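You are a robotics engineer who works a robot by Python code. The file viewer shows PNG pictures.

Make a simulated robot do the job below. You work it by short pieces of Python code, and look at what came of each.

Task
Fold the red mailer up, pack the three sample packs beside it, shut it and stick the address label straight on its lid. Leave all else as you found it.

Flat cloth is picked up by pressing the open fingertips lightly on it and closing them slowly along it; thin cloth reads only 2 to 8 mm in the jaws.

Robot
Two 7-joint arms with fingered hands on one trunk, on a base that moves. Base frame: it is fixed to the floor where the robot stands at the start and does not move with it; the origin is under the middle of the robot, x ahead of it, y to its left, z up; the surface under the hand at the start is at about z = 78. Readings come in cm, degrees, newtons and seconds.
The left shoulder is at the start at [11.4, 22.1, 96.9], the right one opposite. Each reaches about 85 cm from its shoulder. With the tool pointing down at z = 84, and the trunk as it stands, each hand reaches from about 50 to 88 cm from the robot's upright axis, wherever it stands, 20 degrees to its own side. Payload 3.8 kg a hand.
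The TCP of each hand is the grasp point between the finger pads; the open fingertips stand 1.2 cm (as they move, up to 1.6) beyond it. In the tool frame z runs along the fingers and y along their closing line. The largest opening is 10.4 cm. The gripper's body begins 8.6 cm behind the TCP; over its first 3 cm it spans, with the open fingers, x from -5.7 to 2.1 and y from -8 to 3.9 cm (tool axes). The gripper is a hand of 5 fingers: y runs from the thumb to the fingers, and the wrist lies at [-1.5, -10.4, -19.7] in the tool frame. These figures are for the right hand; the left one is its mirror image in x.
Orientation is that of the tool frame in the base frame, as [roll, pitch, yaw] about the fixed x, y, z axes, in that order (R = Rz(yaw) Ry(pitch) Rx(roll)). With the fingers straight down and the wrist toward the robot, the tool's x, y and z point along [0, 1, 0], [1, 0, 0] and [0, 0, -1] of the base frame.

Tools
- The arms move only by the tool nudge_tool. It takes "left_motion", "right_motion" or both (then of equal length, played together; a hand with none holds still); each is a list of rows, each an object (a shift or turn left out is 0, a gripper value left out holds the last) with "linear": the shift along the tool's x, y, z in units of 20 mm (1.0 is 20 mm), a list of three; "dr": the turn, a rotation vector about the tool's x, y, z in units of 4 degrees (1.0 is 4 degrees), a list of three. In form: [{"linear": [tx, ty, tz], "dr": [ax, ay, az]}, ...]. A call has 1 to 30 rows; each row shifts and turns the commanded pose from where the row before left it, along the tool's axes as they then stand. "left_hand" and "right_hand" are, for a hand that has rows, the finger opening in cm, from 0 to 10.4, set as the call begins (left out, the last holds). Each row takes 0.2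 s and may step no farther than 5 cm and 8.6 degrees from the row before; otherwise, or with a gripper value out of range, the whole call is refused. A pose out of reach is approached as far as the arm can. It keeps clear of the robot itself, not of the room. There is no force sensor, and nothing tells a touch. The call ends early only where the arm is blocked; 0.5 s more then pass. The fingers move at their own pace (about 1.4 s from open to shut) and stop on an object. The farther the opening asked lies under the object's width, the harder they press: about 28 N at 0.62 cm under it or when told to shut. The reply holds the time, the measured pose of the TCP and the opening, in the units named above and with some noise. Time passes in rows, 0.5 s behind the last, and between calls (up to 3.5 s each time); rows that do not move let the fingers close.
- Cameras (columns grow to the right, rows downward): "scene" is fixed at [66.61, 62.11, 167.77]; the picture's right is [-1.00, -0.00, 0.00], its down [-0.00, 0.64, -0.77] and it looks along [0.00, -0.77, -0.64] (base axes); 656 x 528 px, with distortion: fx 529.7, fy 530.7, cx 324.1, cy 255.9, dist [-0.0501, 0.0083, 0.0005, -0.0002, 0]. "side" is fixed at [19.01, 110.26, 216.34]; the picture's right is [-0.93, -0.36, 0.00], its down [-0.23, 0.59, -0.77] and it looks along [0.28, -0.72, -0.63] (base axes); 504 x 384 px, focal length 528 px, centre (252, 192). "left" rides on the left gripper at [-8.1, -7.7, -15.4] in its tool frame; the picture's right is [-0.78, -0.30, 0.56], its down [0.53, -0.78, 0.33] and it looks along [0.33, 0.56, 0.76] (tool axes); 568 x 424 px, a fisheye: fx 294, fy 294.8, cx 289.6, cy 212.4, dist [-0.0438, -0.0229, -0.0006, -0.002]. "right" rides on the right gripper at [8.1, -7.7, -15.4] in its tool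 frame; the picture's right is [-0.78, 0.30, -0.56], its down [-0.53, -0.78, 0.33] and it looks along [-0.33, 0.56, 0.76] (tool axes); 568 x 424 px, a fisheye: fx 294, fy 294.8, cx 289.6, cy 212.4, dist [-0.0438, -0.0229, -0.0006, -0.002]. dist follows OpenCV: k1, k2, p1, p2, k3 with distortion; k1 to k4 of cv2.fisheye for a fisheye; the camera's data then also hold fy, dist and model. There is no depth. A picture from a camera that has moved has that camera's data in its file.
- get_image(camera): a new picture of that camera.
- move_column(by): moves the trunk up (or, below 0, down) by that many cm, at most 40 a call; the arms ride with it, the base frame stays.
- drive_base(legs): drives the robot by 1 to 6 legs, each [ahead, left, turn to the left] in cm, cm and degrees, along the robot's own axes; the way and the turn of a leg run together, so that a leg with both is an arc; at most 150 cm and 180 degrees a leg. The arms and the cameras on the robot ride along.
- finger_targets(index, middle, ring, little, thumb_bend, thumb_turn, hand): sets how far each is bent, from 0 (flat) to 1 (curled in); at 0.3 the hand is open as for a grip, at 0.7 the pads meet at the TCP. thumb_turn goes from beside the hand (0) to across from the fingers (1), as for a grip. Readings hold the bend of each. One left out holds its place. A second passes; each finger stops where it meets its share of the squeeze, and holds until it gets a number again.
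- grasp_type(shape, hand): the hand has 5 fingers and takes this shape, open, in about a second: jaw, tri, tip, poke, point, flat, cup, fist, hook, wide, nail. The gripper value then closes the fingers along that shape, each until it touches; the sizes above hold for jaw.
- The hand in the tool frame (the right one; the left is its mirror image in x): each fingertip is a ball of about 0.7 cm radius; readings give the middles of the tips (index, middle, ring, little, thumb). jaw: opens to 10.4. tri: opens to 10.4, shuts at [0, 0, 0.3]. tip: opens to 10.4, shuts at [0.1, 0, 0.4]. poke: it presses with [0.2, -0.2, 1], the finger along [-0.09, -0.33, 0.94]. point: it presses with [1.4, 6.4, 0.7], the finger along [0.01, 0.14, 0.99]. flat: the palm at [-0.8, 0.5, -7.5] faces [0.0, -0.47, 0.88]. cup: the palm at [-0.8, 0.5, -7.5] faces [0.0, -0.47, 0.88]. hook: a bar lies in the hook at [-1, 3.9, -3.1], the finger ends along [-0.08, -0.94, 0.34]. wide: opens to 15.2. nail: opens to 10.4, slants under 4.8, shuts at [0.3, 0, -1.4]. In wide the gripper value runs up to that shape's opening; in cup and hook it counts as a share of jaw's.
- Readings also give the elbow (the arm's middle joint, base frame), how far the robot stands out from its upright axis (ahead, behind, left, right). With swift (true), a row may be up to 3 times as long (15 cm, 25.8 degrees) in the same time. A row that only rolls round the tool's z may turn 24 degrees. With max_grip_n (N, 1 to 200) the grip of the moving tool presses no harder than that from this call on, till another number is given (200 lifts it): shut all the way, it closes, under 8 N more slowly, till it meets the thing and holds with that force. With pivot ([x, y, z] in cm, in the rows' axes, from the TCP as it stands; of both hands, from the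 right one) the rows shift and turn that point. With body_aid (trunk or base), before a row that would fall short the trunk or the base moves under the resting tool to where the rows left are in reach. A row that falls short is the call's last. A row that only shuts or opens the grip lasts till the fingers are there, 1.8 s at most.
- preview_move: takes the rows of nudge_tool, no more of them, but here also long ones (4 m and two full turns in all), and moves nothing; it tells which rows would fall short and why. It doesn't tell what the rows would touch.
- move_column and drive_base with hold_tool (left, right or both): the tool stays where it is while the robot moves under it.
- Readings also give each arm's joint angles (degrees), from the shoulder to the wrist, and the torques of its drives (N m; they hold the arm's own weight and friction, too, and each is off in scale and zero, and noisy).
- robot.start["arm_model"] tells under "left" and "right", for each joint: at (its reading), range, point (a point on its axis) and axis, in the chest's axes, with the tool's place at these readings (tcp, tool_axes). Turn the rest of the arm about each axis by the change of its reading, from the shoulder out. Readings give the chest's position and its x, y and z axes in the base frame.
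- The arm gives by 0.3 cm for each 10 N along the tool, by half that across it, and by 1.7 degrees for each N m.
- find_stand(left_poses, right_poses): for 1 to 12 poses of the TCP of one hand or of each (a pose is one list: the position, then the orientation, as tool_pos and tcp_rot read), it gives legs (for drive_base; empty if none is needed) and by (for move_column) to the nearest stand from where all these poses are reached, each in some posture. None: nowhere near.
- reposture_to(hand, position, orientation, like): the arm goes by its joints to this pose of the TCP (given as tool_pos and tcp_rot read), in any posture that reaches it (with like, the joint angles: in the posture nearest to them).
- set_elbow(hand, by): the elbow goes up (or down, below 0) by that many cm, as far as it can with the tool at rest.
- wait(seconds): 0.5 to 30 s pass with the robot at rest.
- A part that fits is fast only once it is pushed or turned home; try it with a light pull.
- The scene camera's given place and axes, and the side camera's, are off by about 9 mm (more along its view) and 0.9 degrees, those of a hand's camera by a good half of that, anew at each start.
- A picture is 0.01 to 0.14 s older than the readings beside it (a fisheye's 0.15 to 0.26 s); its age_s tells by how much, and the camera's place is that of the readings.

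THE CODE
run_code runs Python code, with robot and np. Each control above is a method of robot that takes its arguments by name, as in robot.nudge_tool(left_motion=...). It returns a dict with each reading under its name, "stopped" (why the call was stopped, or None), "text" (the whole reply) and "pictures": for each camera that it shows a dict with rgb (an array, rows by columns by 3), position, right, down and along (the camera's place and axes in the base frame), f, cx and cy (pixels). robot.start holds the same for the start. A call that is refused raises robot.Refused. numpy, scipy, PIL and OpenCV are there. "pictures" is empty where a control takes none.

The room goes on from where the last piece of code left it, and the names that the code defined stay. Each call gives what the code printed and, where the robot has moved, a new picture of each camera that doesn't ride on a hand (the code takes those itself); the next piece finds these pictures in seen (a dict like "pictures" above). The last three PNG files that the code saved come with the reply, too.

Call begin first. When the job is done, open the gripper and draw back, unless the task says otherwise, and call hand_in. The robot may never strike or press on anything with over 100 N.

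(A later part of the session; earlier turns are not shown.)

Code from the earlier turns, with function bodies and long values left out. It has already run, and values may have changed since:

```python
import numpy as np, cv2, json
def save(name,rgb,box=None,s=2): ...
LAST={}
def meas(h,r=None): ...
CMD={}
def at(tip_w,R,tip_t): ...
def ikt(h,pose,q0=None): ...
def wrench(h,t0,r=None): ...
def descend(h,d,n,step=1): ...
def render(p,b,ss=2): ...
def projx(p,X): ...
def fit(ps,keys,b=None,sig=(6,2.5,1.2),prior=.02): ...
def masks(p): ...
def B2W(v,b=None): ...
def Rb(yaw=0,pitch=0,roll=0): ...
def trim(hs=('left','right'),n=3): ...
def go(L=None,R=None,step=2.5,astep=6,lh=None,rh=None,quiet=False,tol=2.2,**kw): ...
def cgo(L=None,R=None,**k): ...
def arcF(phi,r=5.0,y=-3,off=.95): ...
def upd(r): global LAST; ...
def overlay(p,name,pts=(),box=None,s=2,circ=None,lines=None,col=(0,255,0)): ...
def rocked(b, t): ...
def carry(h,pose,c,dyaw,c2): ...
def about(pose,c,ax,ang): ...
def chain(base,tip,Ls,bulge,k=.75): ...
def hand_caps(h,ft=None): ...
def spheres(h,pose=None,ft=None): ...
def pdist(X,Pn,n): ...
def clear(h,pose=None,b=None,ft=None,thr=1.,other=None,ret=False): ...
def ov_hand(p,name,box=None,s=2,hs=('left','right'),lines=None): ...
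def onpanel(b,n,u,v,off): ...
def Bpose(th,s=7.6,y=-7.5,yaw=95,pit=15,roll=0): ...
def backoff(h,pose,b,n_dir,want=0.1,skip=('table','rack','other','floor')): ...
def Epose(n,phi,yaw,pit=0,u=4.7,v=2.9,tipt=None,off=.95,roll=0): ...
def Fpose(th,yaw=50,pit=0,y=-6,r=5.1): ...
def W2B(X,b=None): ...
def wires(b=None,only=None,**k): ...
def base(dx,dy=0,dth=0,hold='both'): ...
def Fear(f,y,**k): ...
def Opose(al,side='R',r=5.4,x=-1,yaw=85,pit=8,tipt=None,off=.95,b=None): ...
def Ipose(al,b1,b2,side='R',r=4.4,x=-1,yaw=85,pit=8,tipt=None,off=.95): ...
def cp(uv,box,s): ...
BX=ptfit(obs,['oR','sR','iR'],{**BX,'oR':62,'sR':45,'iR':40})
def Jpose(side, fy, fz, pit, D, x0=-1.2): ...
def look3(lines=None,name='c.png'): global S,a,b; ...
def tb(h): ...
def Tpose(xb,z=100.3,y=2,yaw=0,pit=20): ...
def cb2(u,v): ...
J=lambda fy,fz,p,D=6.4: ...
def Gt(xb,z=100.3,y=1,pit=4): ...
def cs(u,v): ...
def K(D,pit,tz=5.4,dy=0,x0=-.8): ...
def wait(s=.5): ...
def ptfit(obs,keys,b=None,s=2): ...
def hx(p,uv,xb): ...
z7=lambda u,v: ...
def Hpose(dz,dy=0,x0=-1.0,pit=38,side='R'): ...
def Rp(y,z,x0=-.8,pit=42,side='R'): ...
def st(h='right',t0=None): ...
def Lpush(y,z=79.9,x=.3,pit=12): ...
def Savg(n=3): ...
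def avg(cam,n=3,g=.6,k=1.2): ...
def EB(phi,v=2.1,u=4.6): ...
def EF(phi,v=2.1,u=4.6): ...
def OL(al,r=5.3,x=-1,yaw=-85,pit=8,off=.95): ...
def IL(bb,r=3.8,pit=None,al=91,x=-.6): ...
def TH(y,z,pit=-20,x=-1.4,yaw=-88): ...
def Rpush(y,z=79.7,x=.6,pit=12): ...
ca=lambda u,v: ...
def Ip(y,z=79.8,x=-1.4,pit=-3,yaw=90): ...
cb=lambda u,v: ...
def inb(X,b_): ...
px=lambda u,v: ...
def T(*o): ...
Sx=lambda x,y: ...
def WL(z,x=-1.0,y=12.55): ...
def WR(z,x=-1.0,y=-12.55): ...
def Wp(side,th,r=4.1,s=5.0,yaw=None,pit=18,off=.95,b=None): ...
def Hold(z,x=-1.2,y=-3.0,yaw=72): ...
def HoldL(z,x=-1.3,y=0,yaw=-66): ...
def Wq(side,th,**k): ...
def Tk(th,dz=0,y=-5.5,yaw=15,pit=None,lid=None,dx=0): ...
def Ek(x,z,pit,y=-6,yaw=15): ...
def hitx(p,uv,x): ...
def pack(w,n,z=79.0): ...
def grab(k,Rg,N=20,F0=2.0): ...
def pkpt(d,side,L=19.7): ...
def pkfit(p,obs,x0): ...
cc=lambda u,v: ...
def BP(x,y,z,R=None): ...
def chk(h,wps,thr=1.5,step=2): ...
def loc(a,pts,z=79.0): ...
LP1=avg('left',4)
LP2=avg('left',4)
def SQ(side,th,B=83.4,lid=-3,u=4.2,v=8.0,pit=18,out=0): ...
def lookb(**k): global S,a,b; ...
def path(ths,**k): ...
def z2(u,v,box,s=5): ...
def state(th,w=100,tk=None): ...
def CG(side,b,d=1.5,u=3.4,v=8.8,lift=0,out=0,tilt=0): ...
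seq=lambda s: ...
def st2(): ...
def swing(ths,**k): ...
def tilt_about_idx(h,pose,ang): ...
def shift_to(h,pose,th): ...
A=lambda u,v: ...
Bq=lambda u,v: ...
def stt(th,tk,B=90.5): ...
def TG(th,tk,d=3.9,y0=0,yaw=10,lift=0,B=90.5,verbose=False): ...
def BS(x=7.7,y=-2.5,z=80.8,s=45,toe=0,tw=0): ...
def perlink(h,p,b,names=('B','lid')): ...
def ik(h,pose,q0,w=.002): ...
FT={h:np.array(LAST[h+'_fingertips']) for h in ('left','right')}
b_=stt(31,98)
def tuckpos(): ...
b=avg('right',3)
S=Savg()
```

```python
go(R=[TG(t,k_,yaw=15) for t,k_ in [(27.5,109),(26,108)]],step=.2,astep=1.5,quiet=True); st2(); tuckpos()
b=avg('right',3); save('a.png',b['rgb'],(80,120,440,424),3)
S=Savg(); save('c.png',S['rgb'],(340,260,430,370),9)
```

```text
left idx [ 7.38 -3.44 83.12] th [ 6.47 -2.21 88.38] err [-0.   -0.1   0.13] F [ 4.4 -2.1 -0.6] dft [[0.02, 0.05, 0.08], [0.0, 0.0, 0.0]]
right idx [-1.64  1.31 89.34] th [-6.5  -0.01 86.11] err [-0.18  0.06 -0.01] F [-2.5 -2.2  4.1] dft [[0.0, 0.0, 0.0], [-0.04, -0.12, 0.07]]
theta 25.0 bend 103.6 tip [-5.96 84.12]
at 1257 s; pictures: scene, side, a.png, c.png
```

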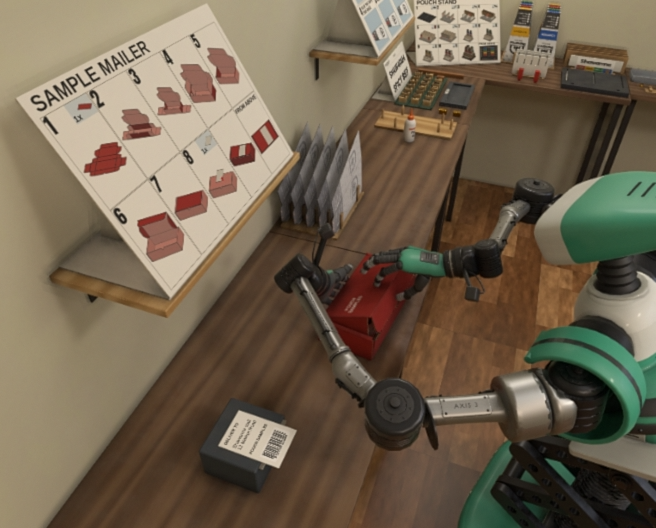

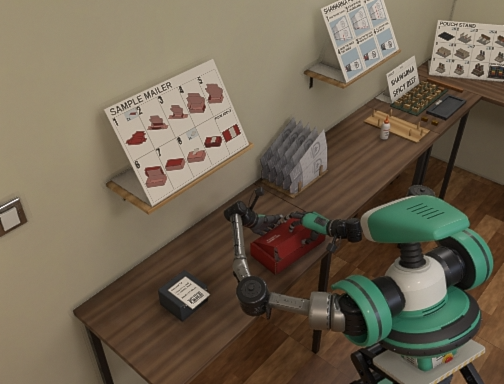

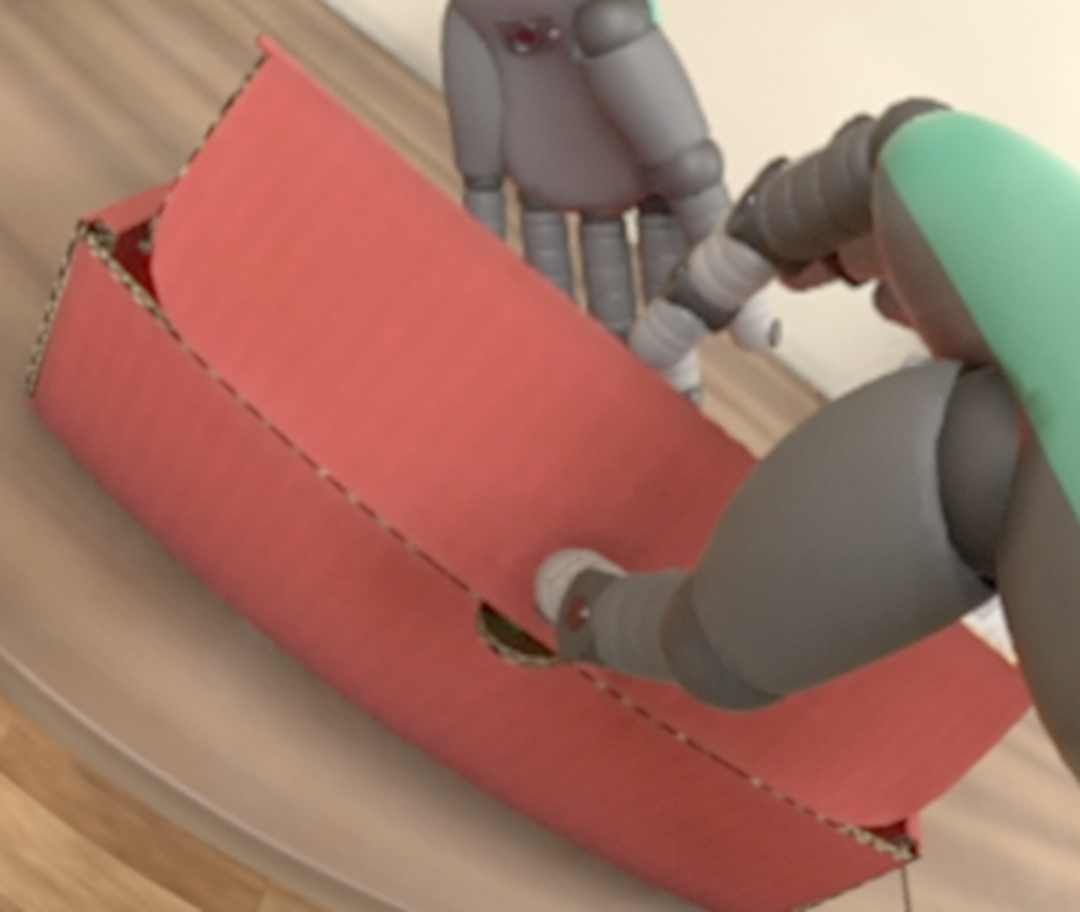

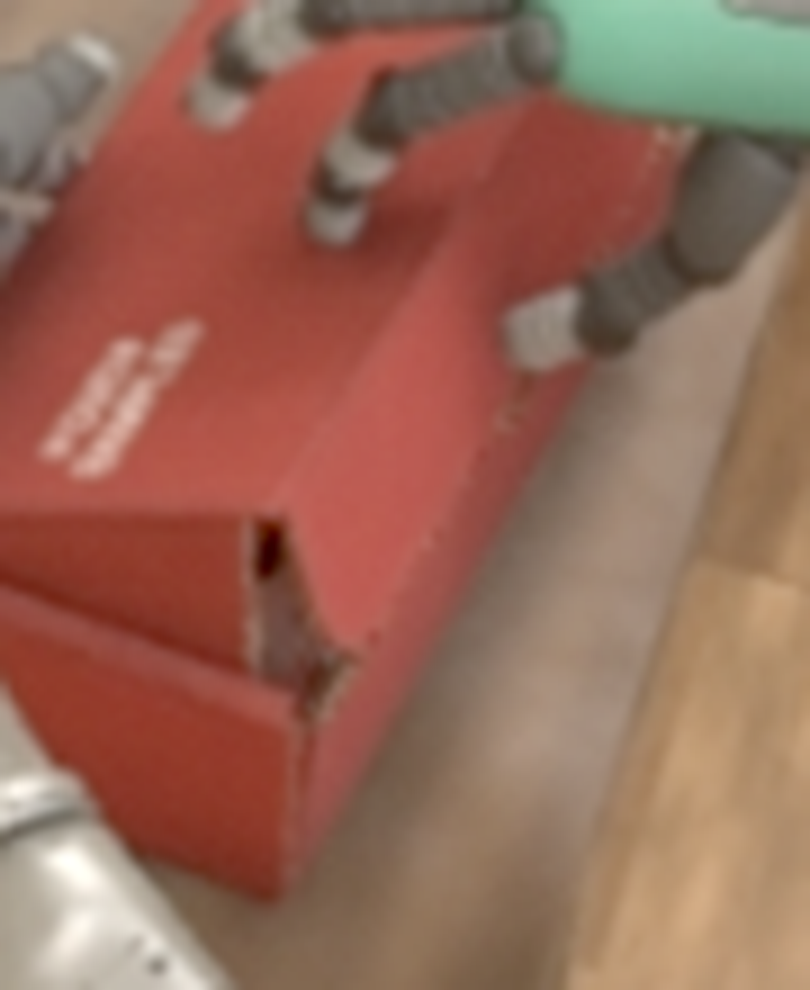

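```python
go(R=[TG(t,k_,yaw=15) for t,k_ in [(27.7,110),(28,113),(27.7,116)]],step=.2,astep=1.5,quiet=True); st2(); tuckpos()
b=avg('right',3); save('a.png',b['rgb'],(80,120,440,424),3)
S=Savg(); save('c.png',S['rgb'],(340,260,430,370),9)
```

```text
left idx [ 7.35 -3.43 83.18] th [ 6.51 -2.21 88.39] err [ 0.03 -0.12  0.14] F [ 4.7 -2.2 -0.1] dft [[-0.02, -0.03, 0.11], [0.0, 0.0, 0.0]]
right idx [-0.75  1.26 89.1 ] th [-5.98 -0.08 86.08] err [-0.04 -0.06 -0.18] F [-4.8 -2.5  3. ] dft [[0.0, 0.0, 0.0], [0.05, -0.33, 0.0]]
theta 26.1 bend 111.2 tip [-5.21 84.24]
at 1259 s; pictures: scene, side, a.png, c.png
```

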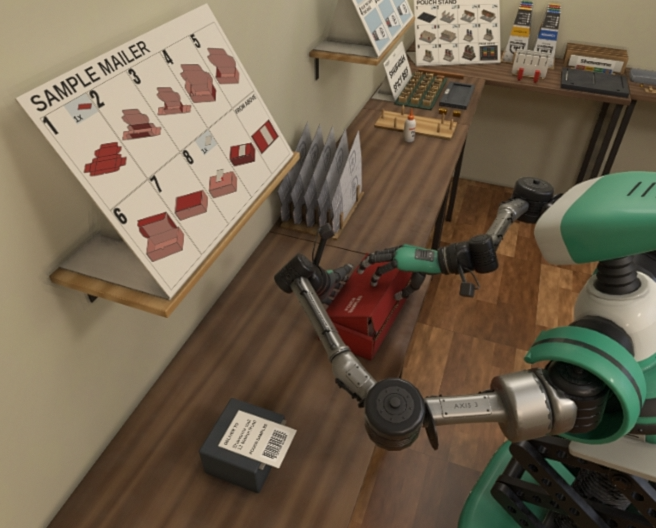

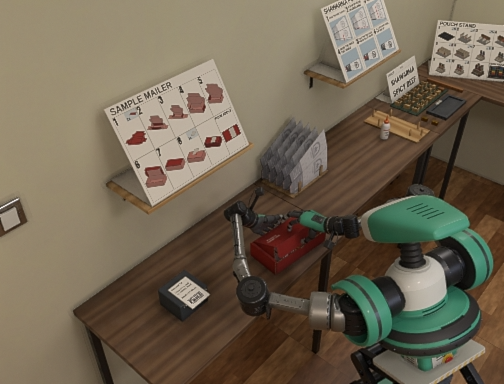

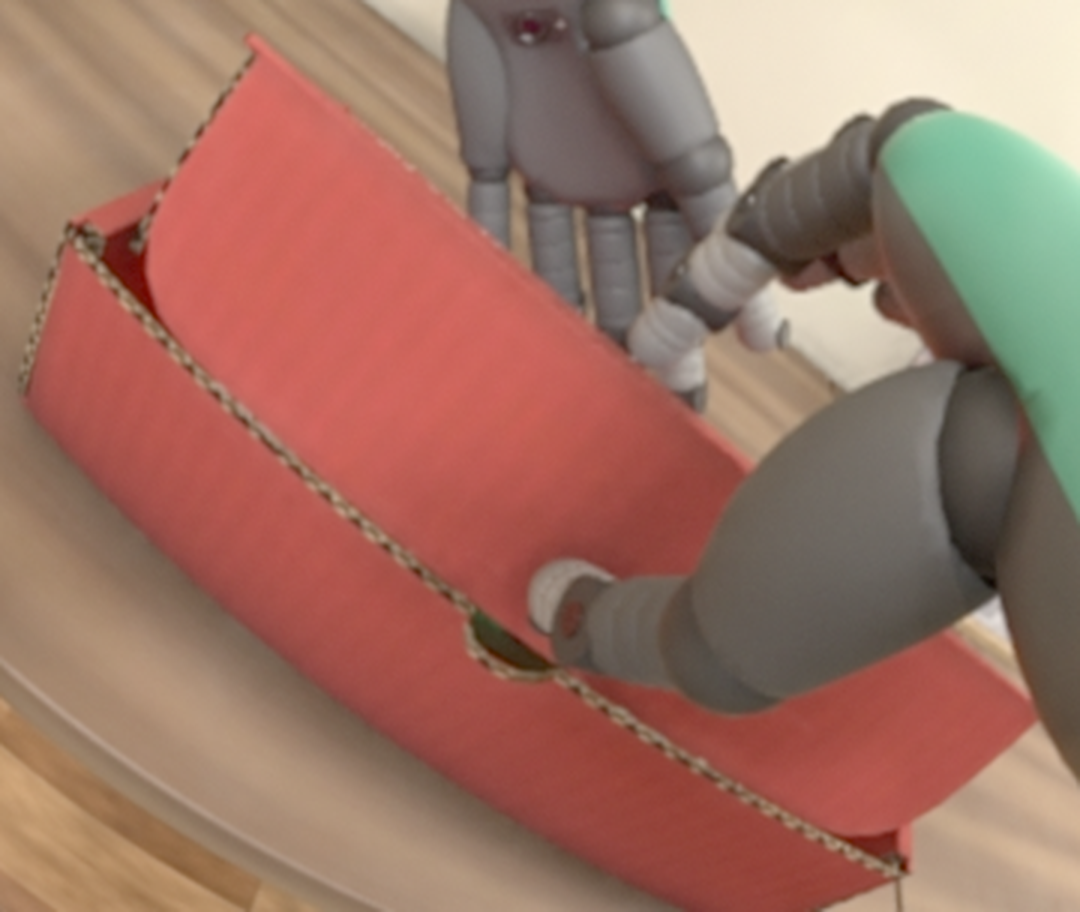

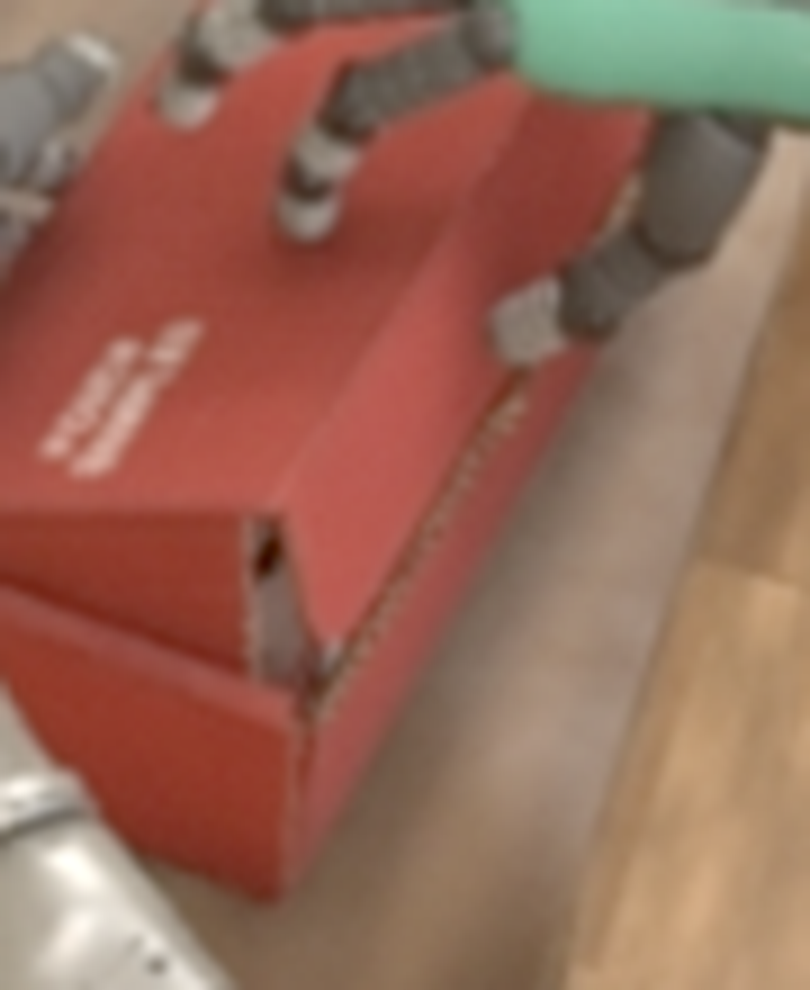

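```python
go(R=[TG(t,k_,yaw=15) for t,k_ in [(26,114),(24,112),(22,109)]],step=.2,astep=1.5,quiet=True); st2(); tuckpos()
b=avg('right',3); save('a.png',b['rgb'],(80,120,440,424),3)
S=Savg(); save('c.png',S['rgb'],(340,260,430,370),9)
```

```text
left idx [ 7.43 -3.32 83.19] th [ 6.51 -2.26 88.34] err [ 0.02 -0.16  0.09] F [ 3.9 -1.7 -1. ] dft [[0.06, -0.11, -0.04], [0.0, 0.0, 0.0]]
right idx [-1.79  1.15 88.74] th [-6.49 -0.03 85.24] err [-0.12 -0.06 -0.  ] F [-0.3 -0.5  2.7] dft [[0.0, 0.0, 0.0], [0.07, -0.12, 0.01]]
theta 21.3 bend 104.9 tip [-5.78 83.29]
at 1260 s; pictures: scene, side, a.png, c.png
```

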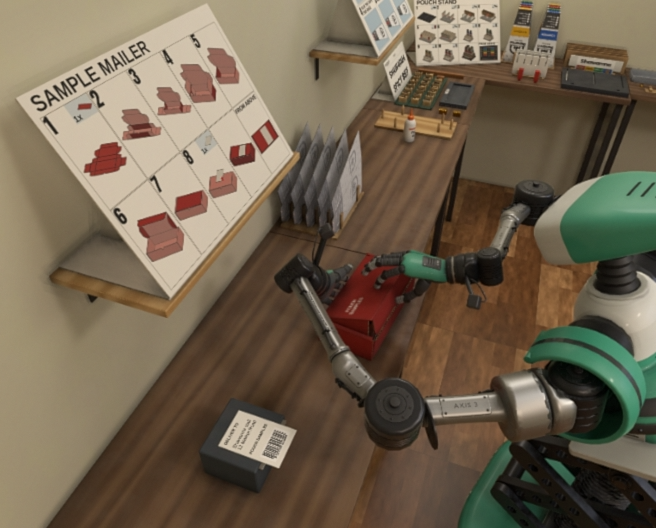

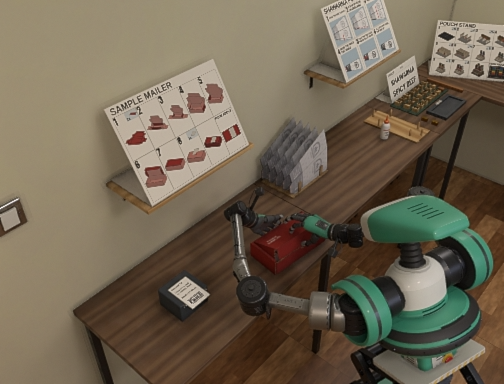

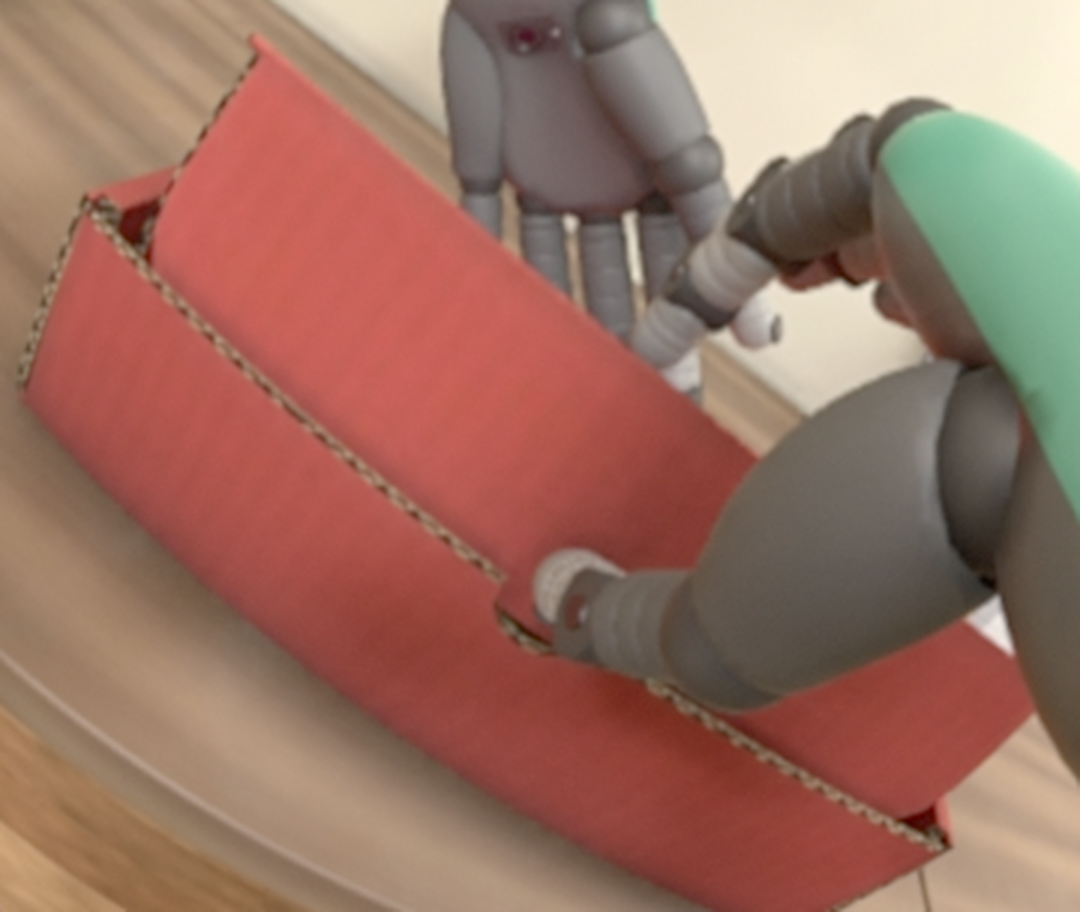

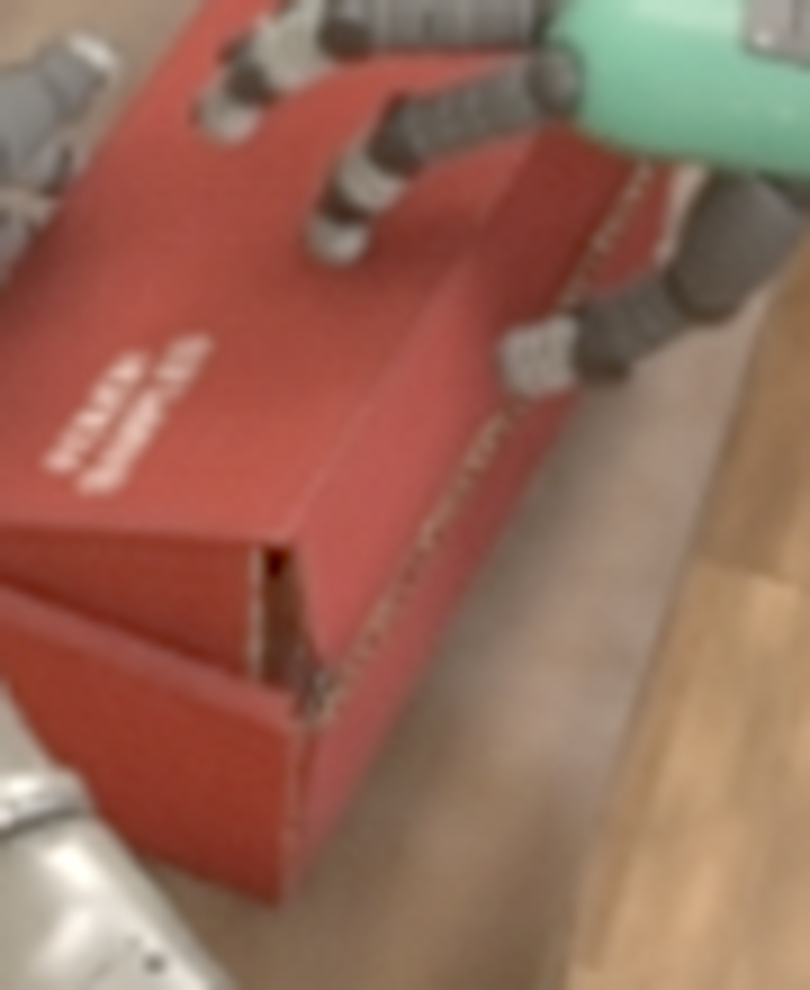

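```python
it=FT['right'][0]; c=CMD['right'][0]+CMD['right'][1]@it; ax=CMD['right'][1][:,0]
pit=np.degrees(np.arcsin(CMD['right'][1][2,1])); print(pit,ax)
P=[about(CMD['right'],c,ax,a_) for a_ in np.linspace(0,pit-4,6)[1:]]
print([np.degrees(np.arcsin(p[1][2,1])).round(1) for p in P],W2B(P[-1][0]+P[-1][1]@FT['right'][4]))
assert abs(np.degrees(np.arcsin(P[-1][1][2,1]))-4)<1
go(R=P,step=.8,astep=3,quiet=True); st2()
Rp_=P[-1][1]; yI=W2B(c)[1]
def PRESS(th,s=2.6,dz=0): return at(onpanel(stt(th,90),'lid',12.5-s,yI,-.92)+[0,0,dz],Rp_,it)
print(W2B(PRESS(22)[0]+Rp_@it),W2B(c))
TR=np.array(LAST['right_joint torques'])
for th in (18,13,8,4):
    go(R=PRESS(th),step=.3,quiet=True); st2()
b=avg('right',3); save('a.png',b['rgb'],None,2)
S=Savg(); save('c.png',S['rgb'],(310,240,430,370),7)
```

```text
36.44442906224672 [-0.16  0.99 -0.01]
[np.float64(30.0), np.float64(23.5), np.float64(17.0), np.float64(10.5), np.float64(4.0)] [-7.34 -0.28 88.4 ]
left idx [ 7.29 -3.31 83.22] th [ 6.51 -2.14 88.41] err [0.07 0.02 0.18] F [ 0.1 -1.6 -0.4] dft [[-0.01, -0.09, 0.1], [0.0, 0.0, 0.0]]
right idx [-1.68  1.3  88.88] th [-7.37 -0.23 88.46] err [0.02 0.06 0.11] F [-0.2 -2.4  0.6] dft [[0.0, 0.0, 0.0], [0.01, -0.05, 0.04]]
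[-2.39  1.23 89.04] [-1.69  1.23 88.76]
left idx [ 7.29 -3.31 83.21] th [ 6.51 -2.14 88.4 ] err [0.07 0.02 0.17] F [ 0.4 -1.5 -0.7] dft [[-0.01, -0.09, 0.1], [0.0, 0.0, 0.0]]
right idx [-2.33  1.23 88.52] th [-8.41 -0.4  88.12] err [-0.04 -0.11  0.13] F [3.8 2.3 2.7] dft [[0.0, 0.39, 0.07], [0.01, -0.05, 0.04]]
left idx [ 7.28 -3.31 83.25] th [ 6.49 -2.14 88.44] err [0.05 0.01 0.2 ] F [ 0.2 -1.  -0.2] dft [[-0.01, -0.09, 0.1], [0.0, 0.0, 0.0]]
right idx [-2.59  1.41 87.85] th [-8.67 -0.21 87.45] err [0.03 0.07 0.27] F [ 2.3 -0.2  4.5] dft [[0.0, 0.39, 0.07], [0.01, -0.05, 0.04]]
left idx [ 7.28 -3.32 83.2 ] th [ 6.49 -2.15 88.39] err [0.06 0.   0.16] F [ 0.8 -2.4 -1.6] dft [[-0.01, -0.09, 0.1], [0.0, 0.0, 0.0]]
right idx [-2.99  1.32 86.92] th [-8.97 -0.29 86.6 ] err [-0.05 -0.    0.25] F [2.7 1.5 2.7] dft [[0.01, 0.29, 0.14], [0.01, -0.05, 0.04]]
left idx [ 7.29 -3.29 83.24] th [ 6.5  -2.12 88.43] err [0.06 0.02 0.2 ] F [ 0.5 -1.4 -0.6] dft [[-0.01, -0.09, 0.1], [0.0, 0.0, 0.0]]
right idx [-3.04  1.31 86.09] th [-9.02 -0.31 85.77] err [ 0.04 -0.02  0.1 ] F [3.  2.2 2.2] dft [[0.01, 0.29, 0.14], [0.01, -0.05, 0.04]]
at 1268 s; pictures: scene, side, a.png, c.png
```

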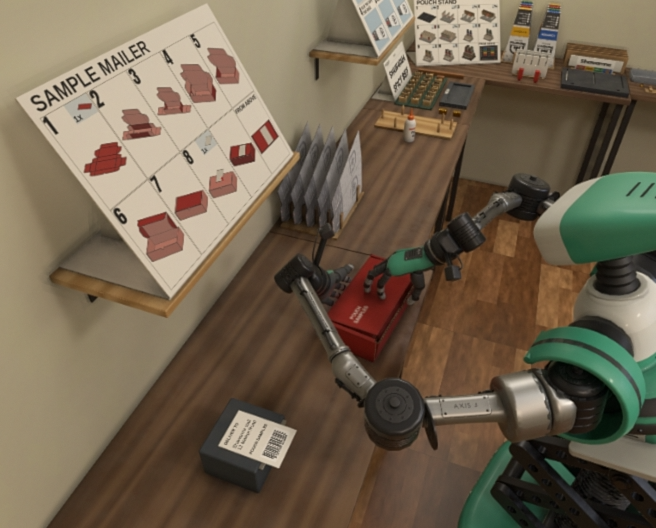

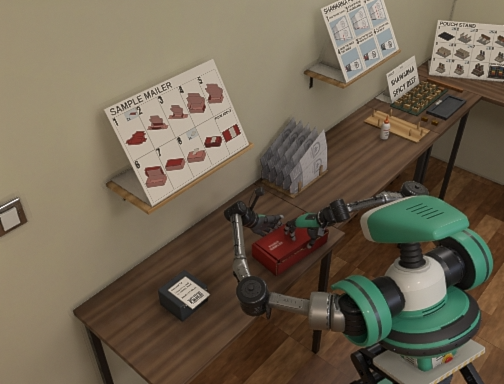

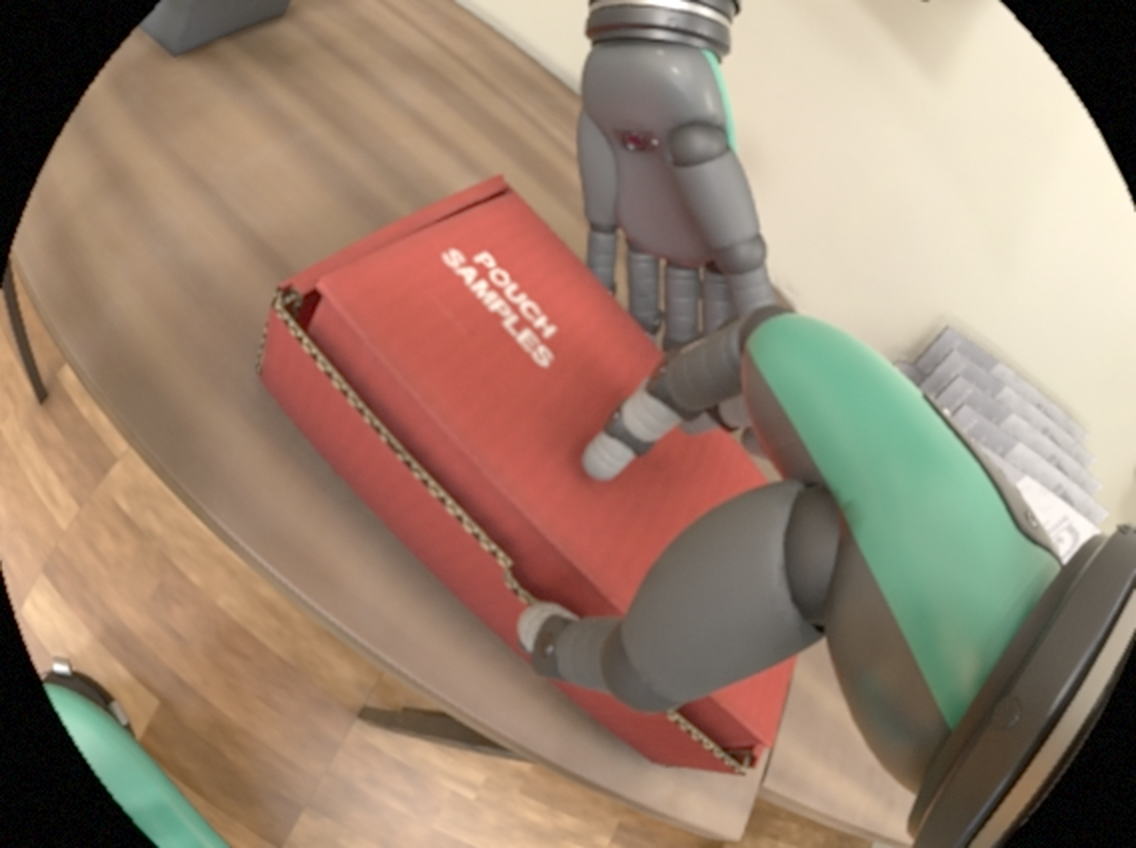

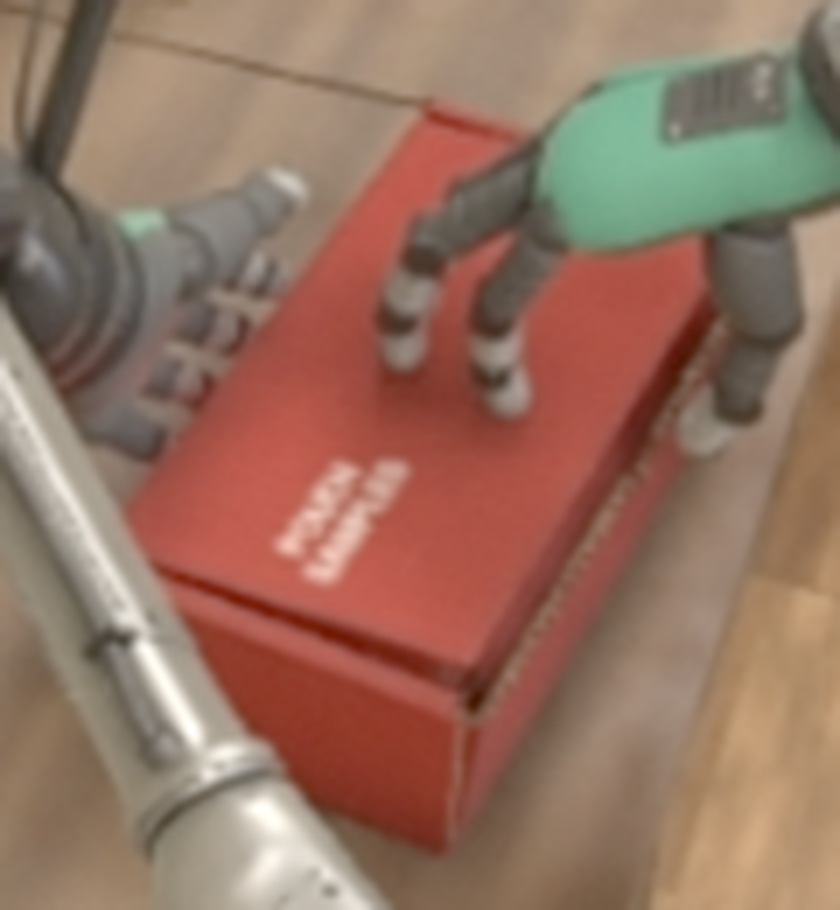

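```python
for th in (2,0.5,-1,-2.5,-4):
    go(R=PRESS(th),step=.2,quiet=True); F=wrench('right',TR); print(th,tb('right')[:2].round(2).tolist(),(meas('right')[0]-CMD['right'][0]).round(2),F.round(1),(np.array(LAST['right_fingertips'])-FT['right'])[0].round(2))
    if F[2]>10: break
b=avg('right',3); save('a.png',b['rgb'],None,2)
S=Savg(); save('c.png',S['rgb'],(310,240,430,370),7)
```

```text
2 [[-3.24, 1.33, 85.74], [0.6, 1.23, 86.12]] [-0.11  0.02  0.06] [1.7 0.7 1.7] [-0.01  0.3   0.09]
0.5 [[-3.12, 1.32, 85.45], [0.72, 1.23, 85.83]] [ 0.03 -0.    0.03] [3.3 2.4 2. ] [-0.01  0.3   0.09]
-1 [[-3.14, 1.29, 85.21], [0.7, 1.19, 85.59]] [ 0.03 -0.02  0.03] [3.3 1.4 2.2] [-0.01  0.3   0.09]
-2.5 [[-3.36, 1.39, 85.14], [0.48, 1.3, 85.52]] [-0.16  0.09  0.22] [1.1 0.5 2.5] [-0.01  0.3   0.09]
-4 [[-3.4, 1.37, 85.12], [0.44, 1.28, 85.5]] [-0.19  0.08  0.45] [3.4 2.4 5.2] [-0.01  0.3   0.09]
at 1271 s; pictures: scene, side, a.png, c.png
```

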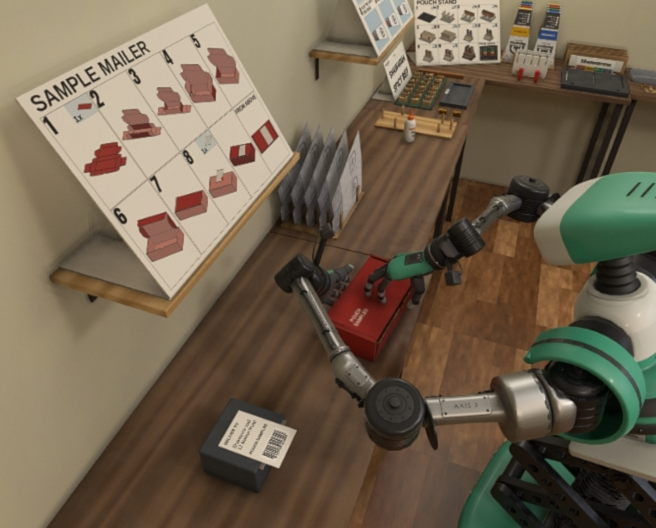

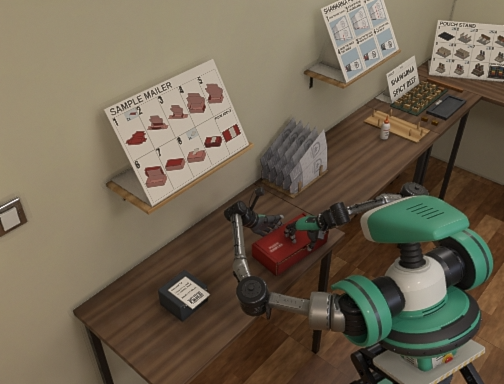

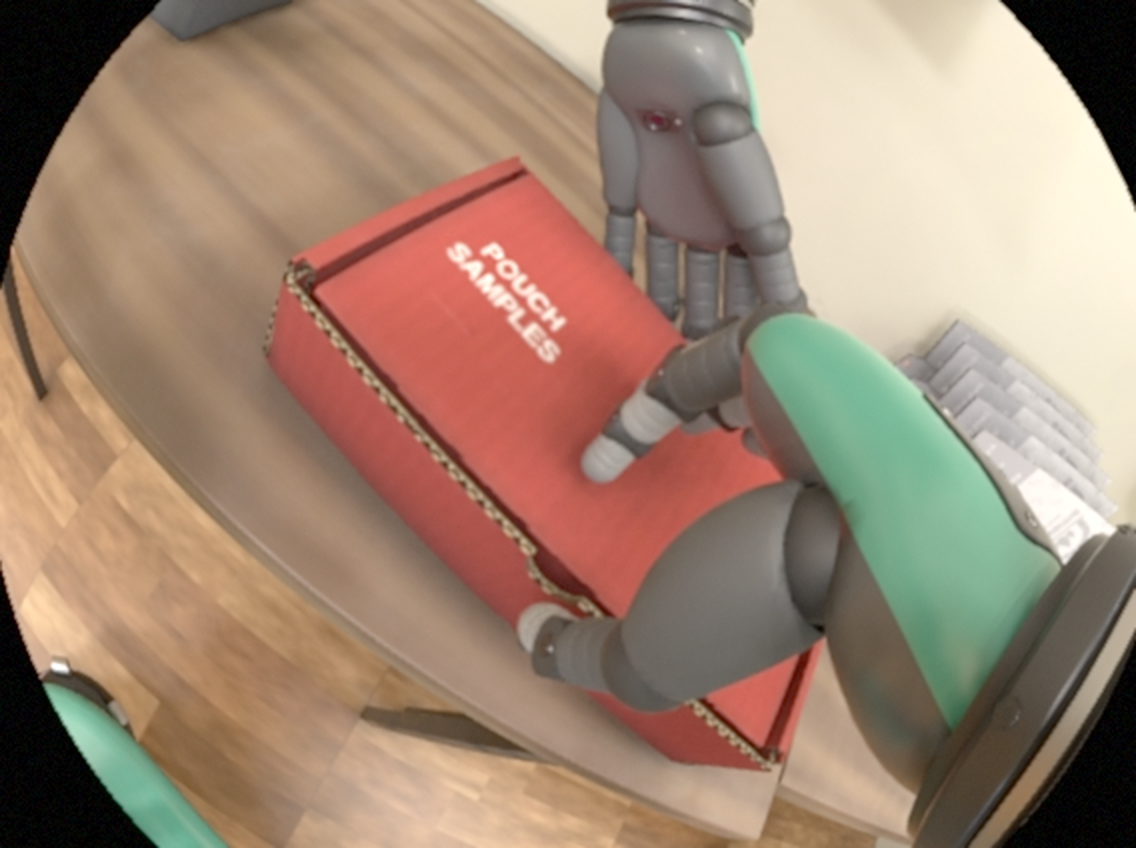

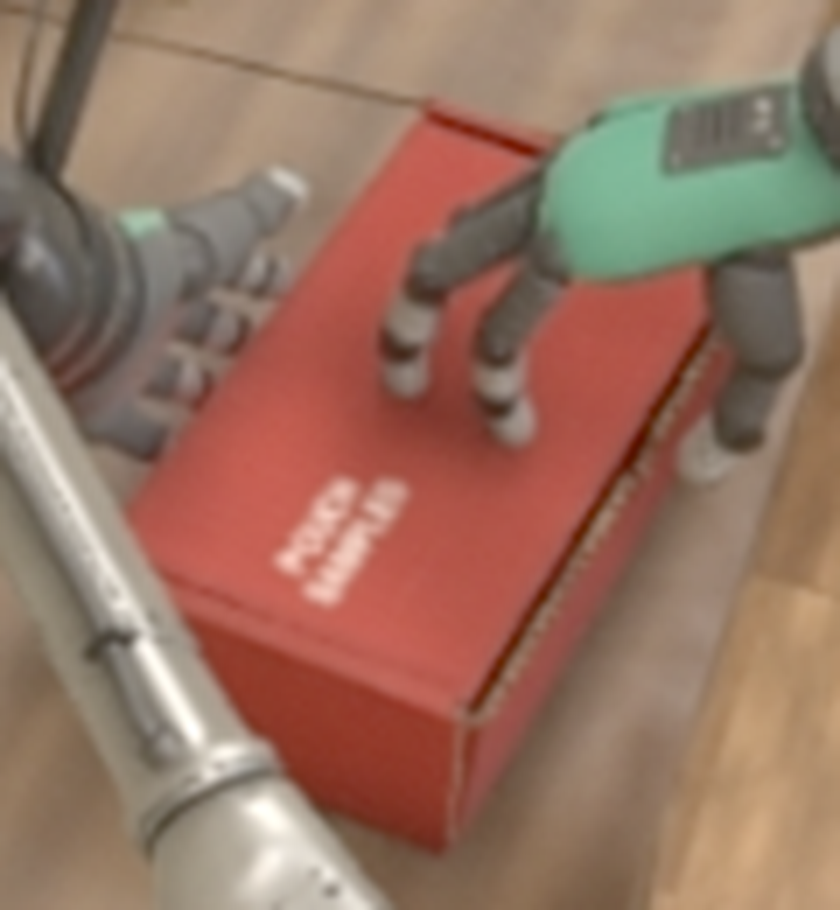

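```python
go(R=PRESS(0,dz=1.2),step=.3,quiet=True); go(R=PRESS(0,dz=5),step=1,quiet=True)
go(L=BS(9.5,tw=7,z=81.2),step=.5,quiet=True); wait(3)
b=avg('right',3); a=avg('left',3); save('a.png',a['rgb'],None,2); save('b.png',b['rgb'],None,2)
S=Savg(); save('c.png',S['rgb'],(310,240,430,370),7)
```

```text
at 1278 s; pictures: scene, side, a.png, b.png, c.png
```

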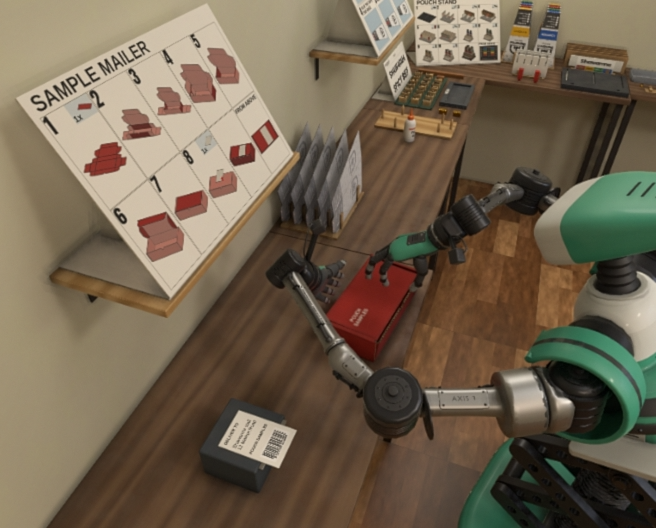

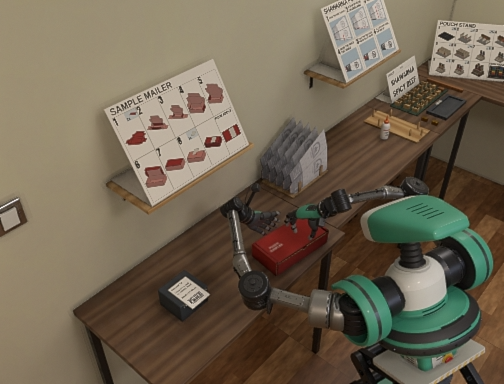

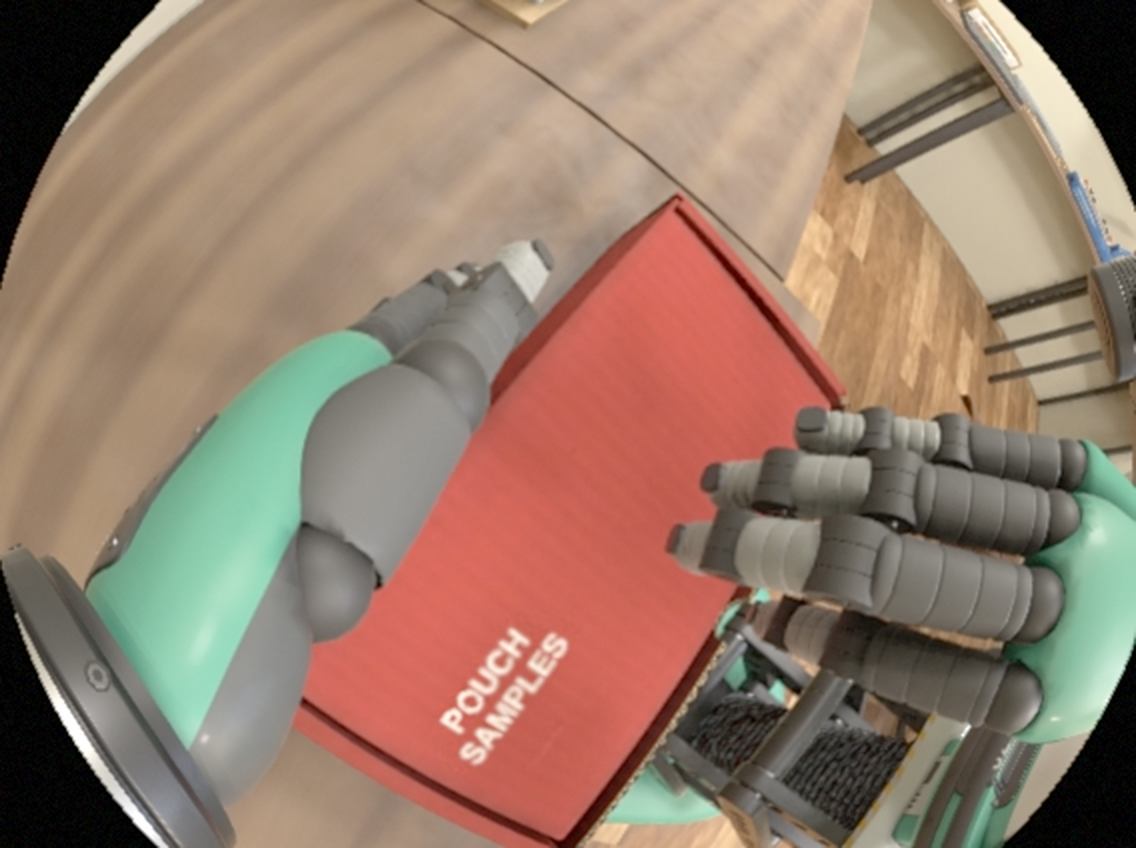

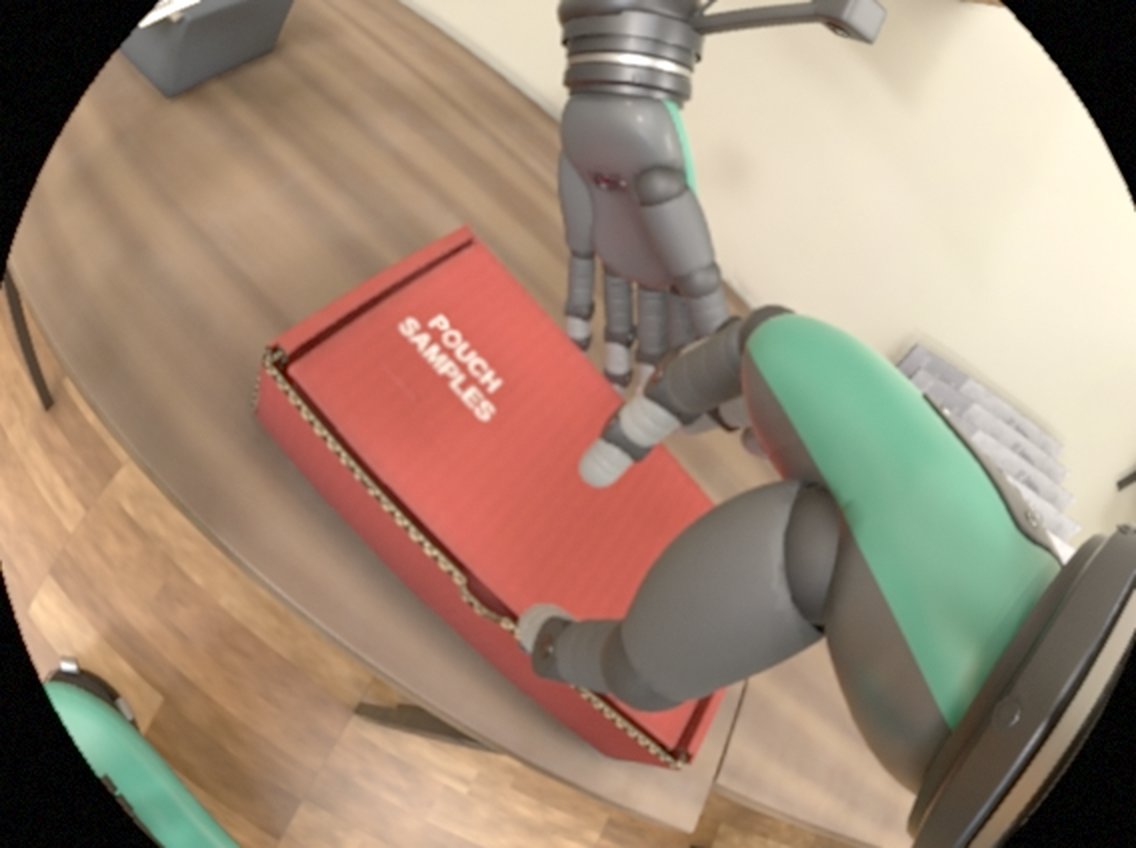

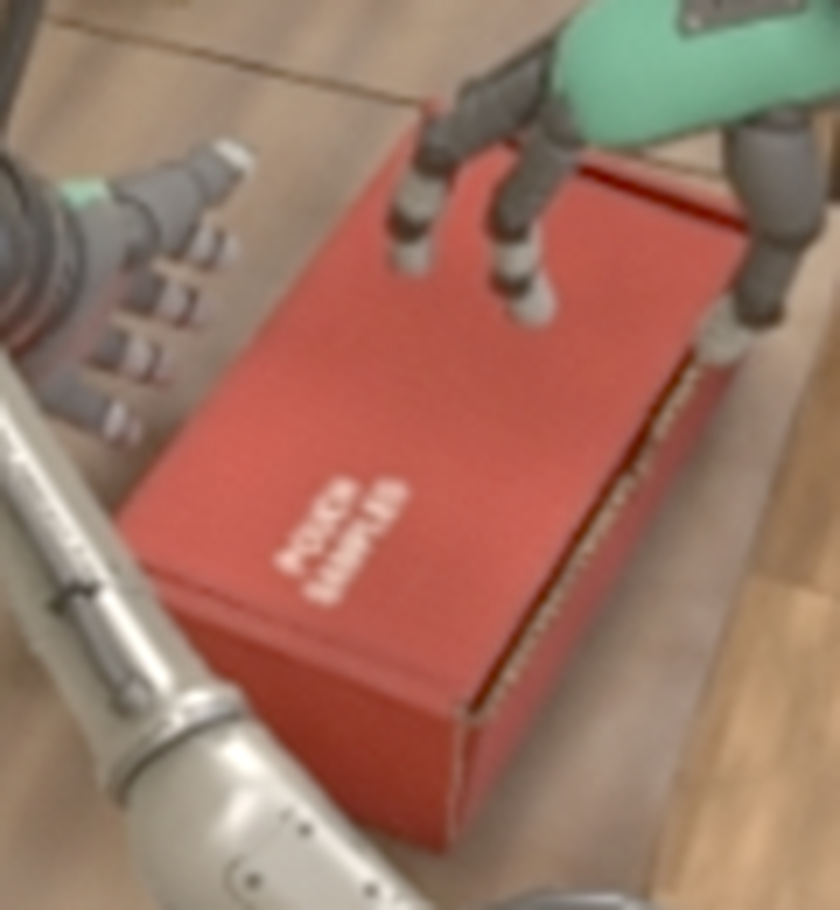

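```python
S=avg('scene',10,g=1) if False else Savg(); save('c.png',S['rgb'],(170,100,300,220),8)
save('a.png',LP1['rgb'],(280,110,470,330),5); save('b.png',LP2['rgb'],(410,100,568,370),4)
```

```text
at 1278 s; pictures: c.png, a.png, b.png
```

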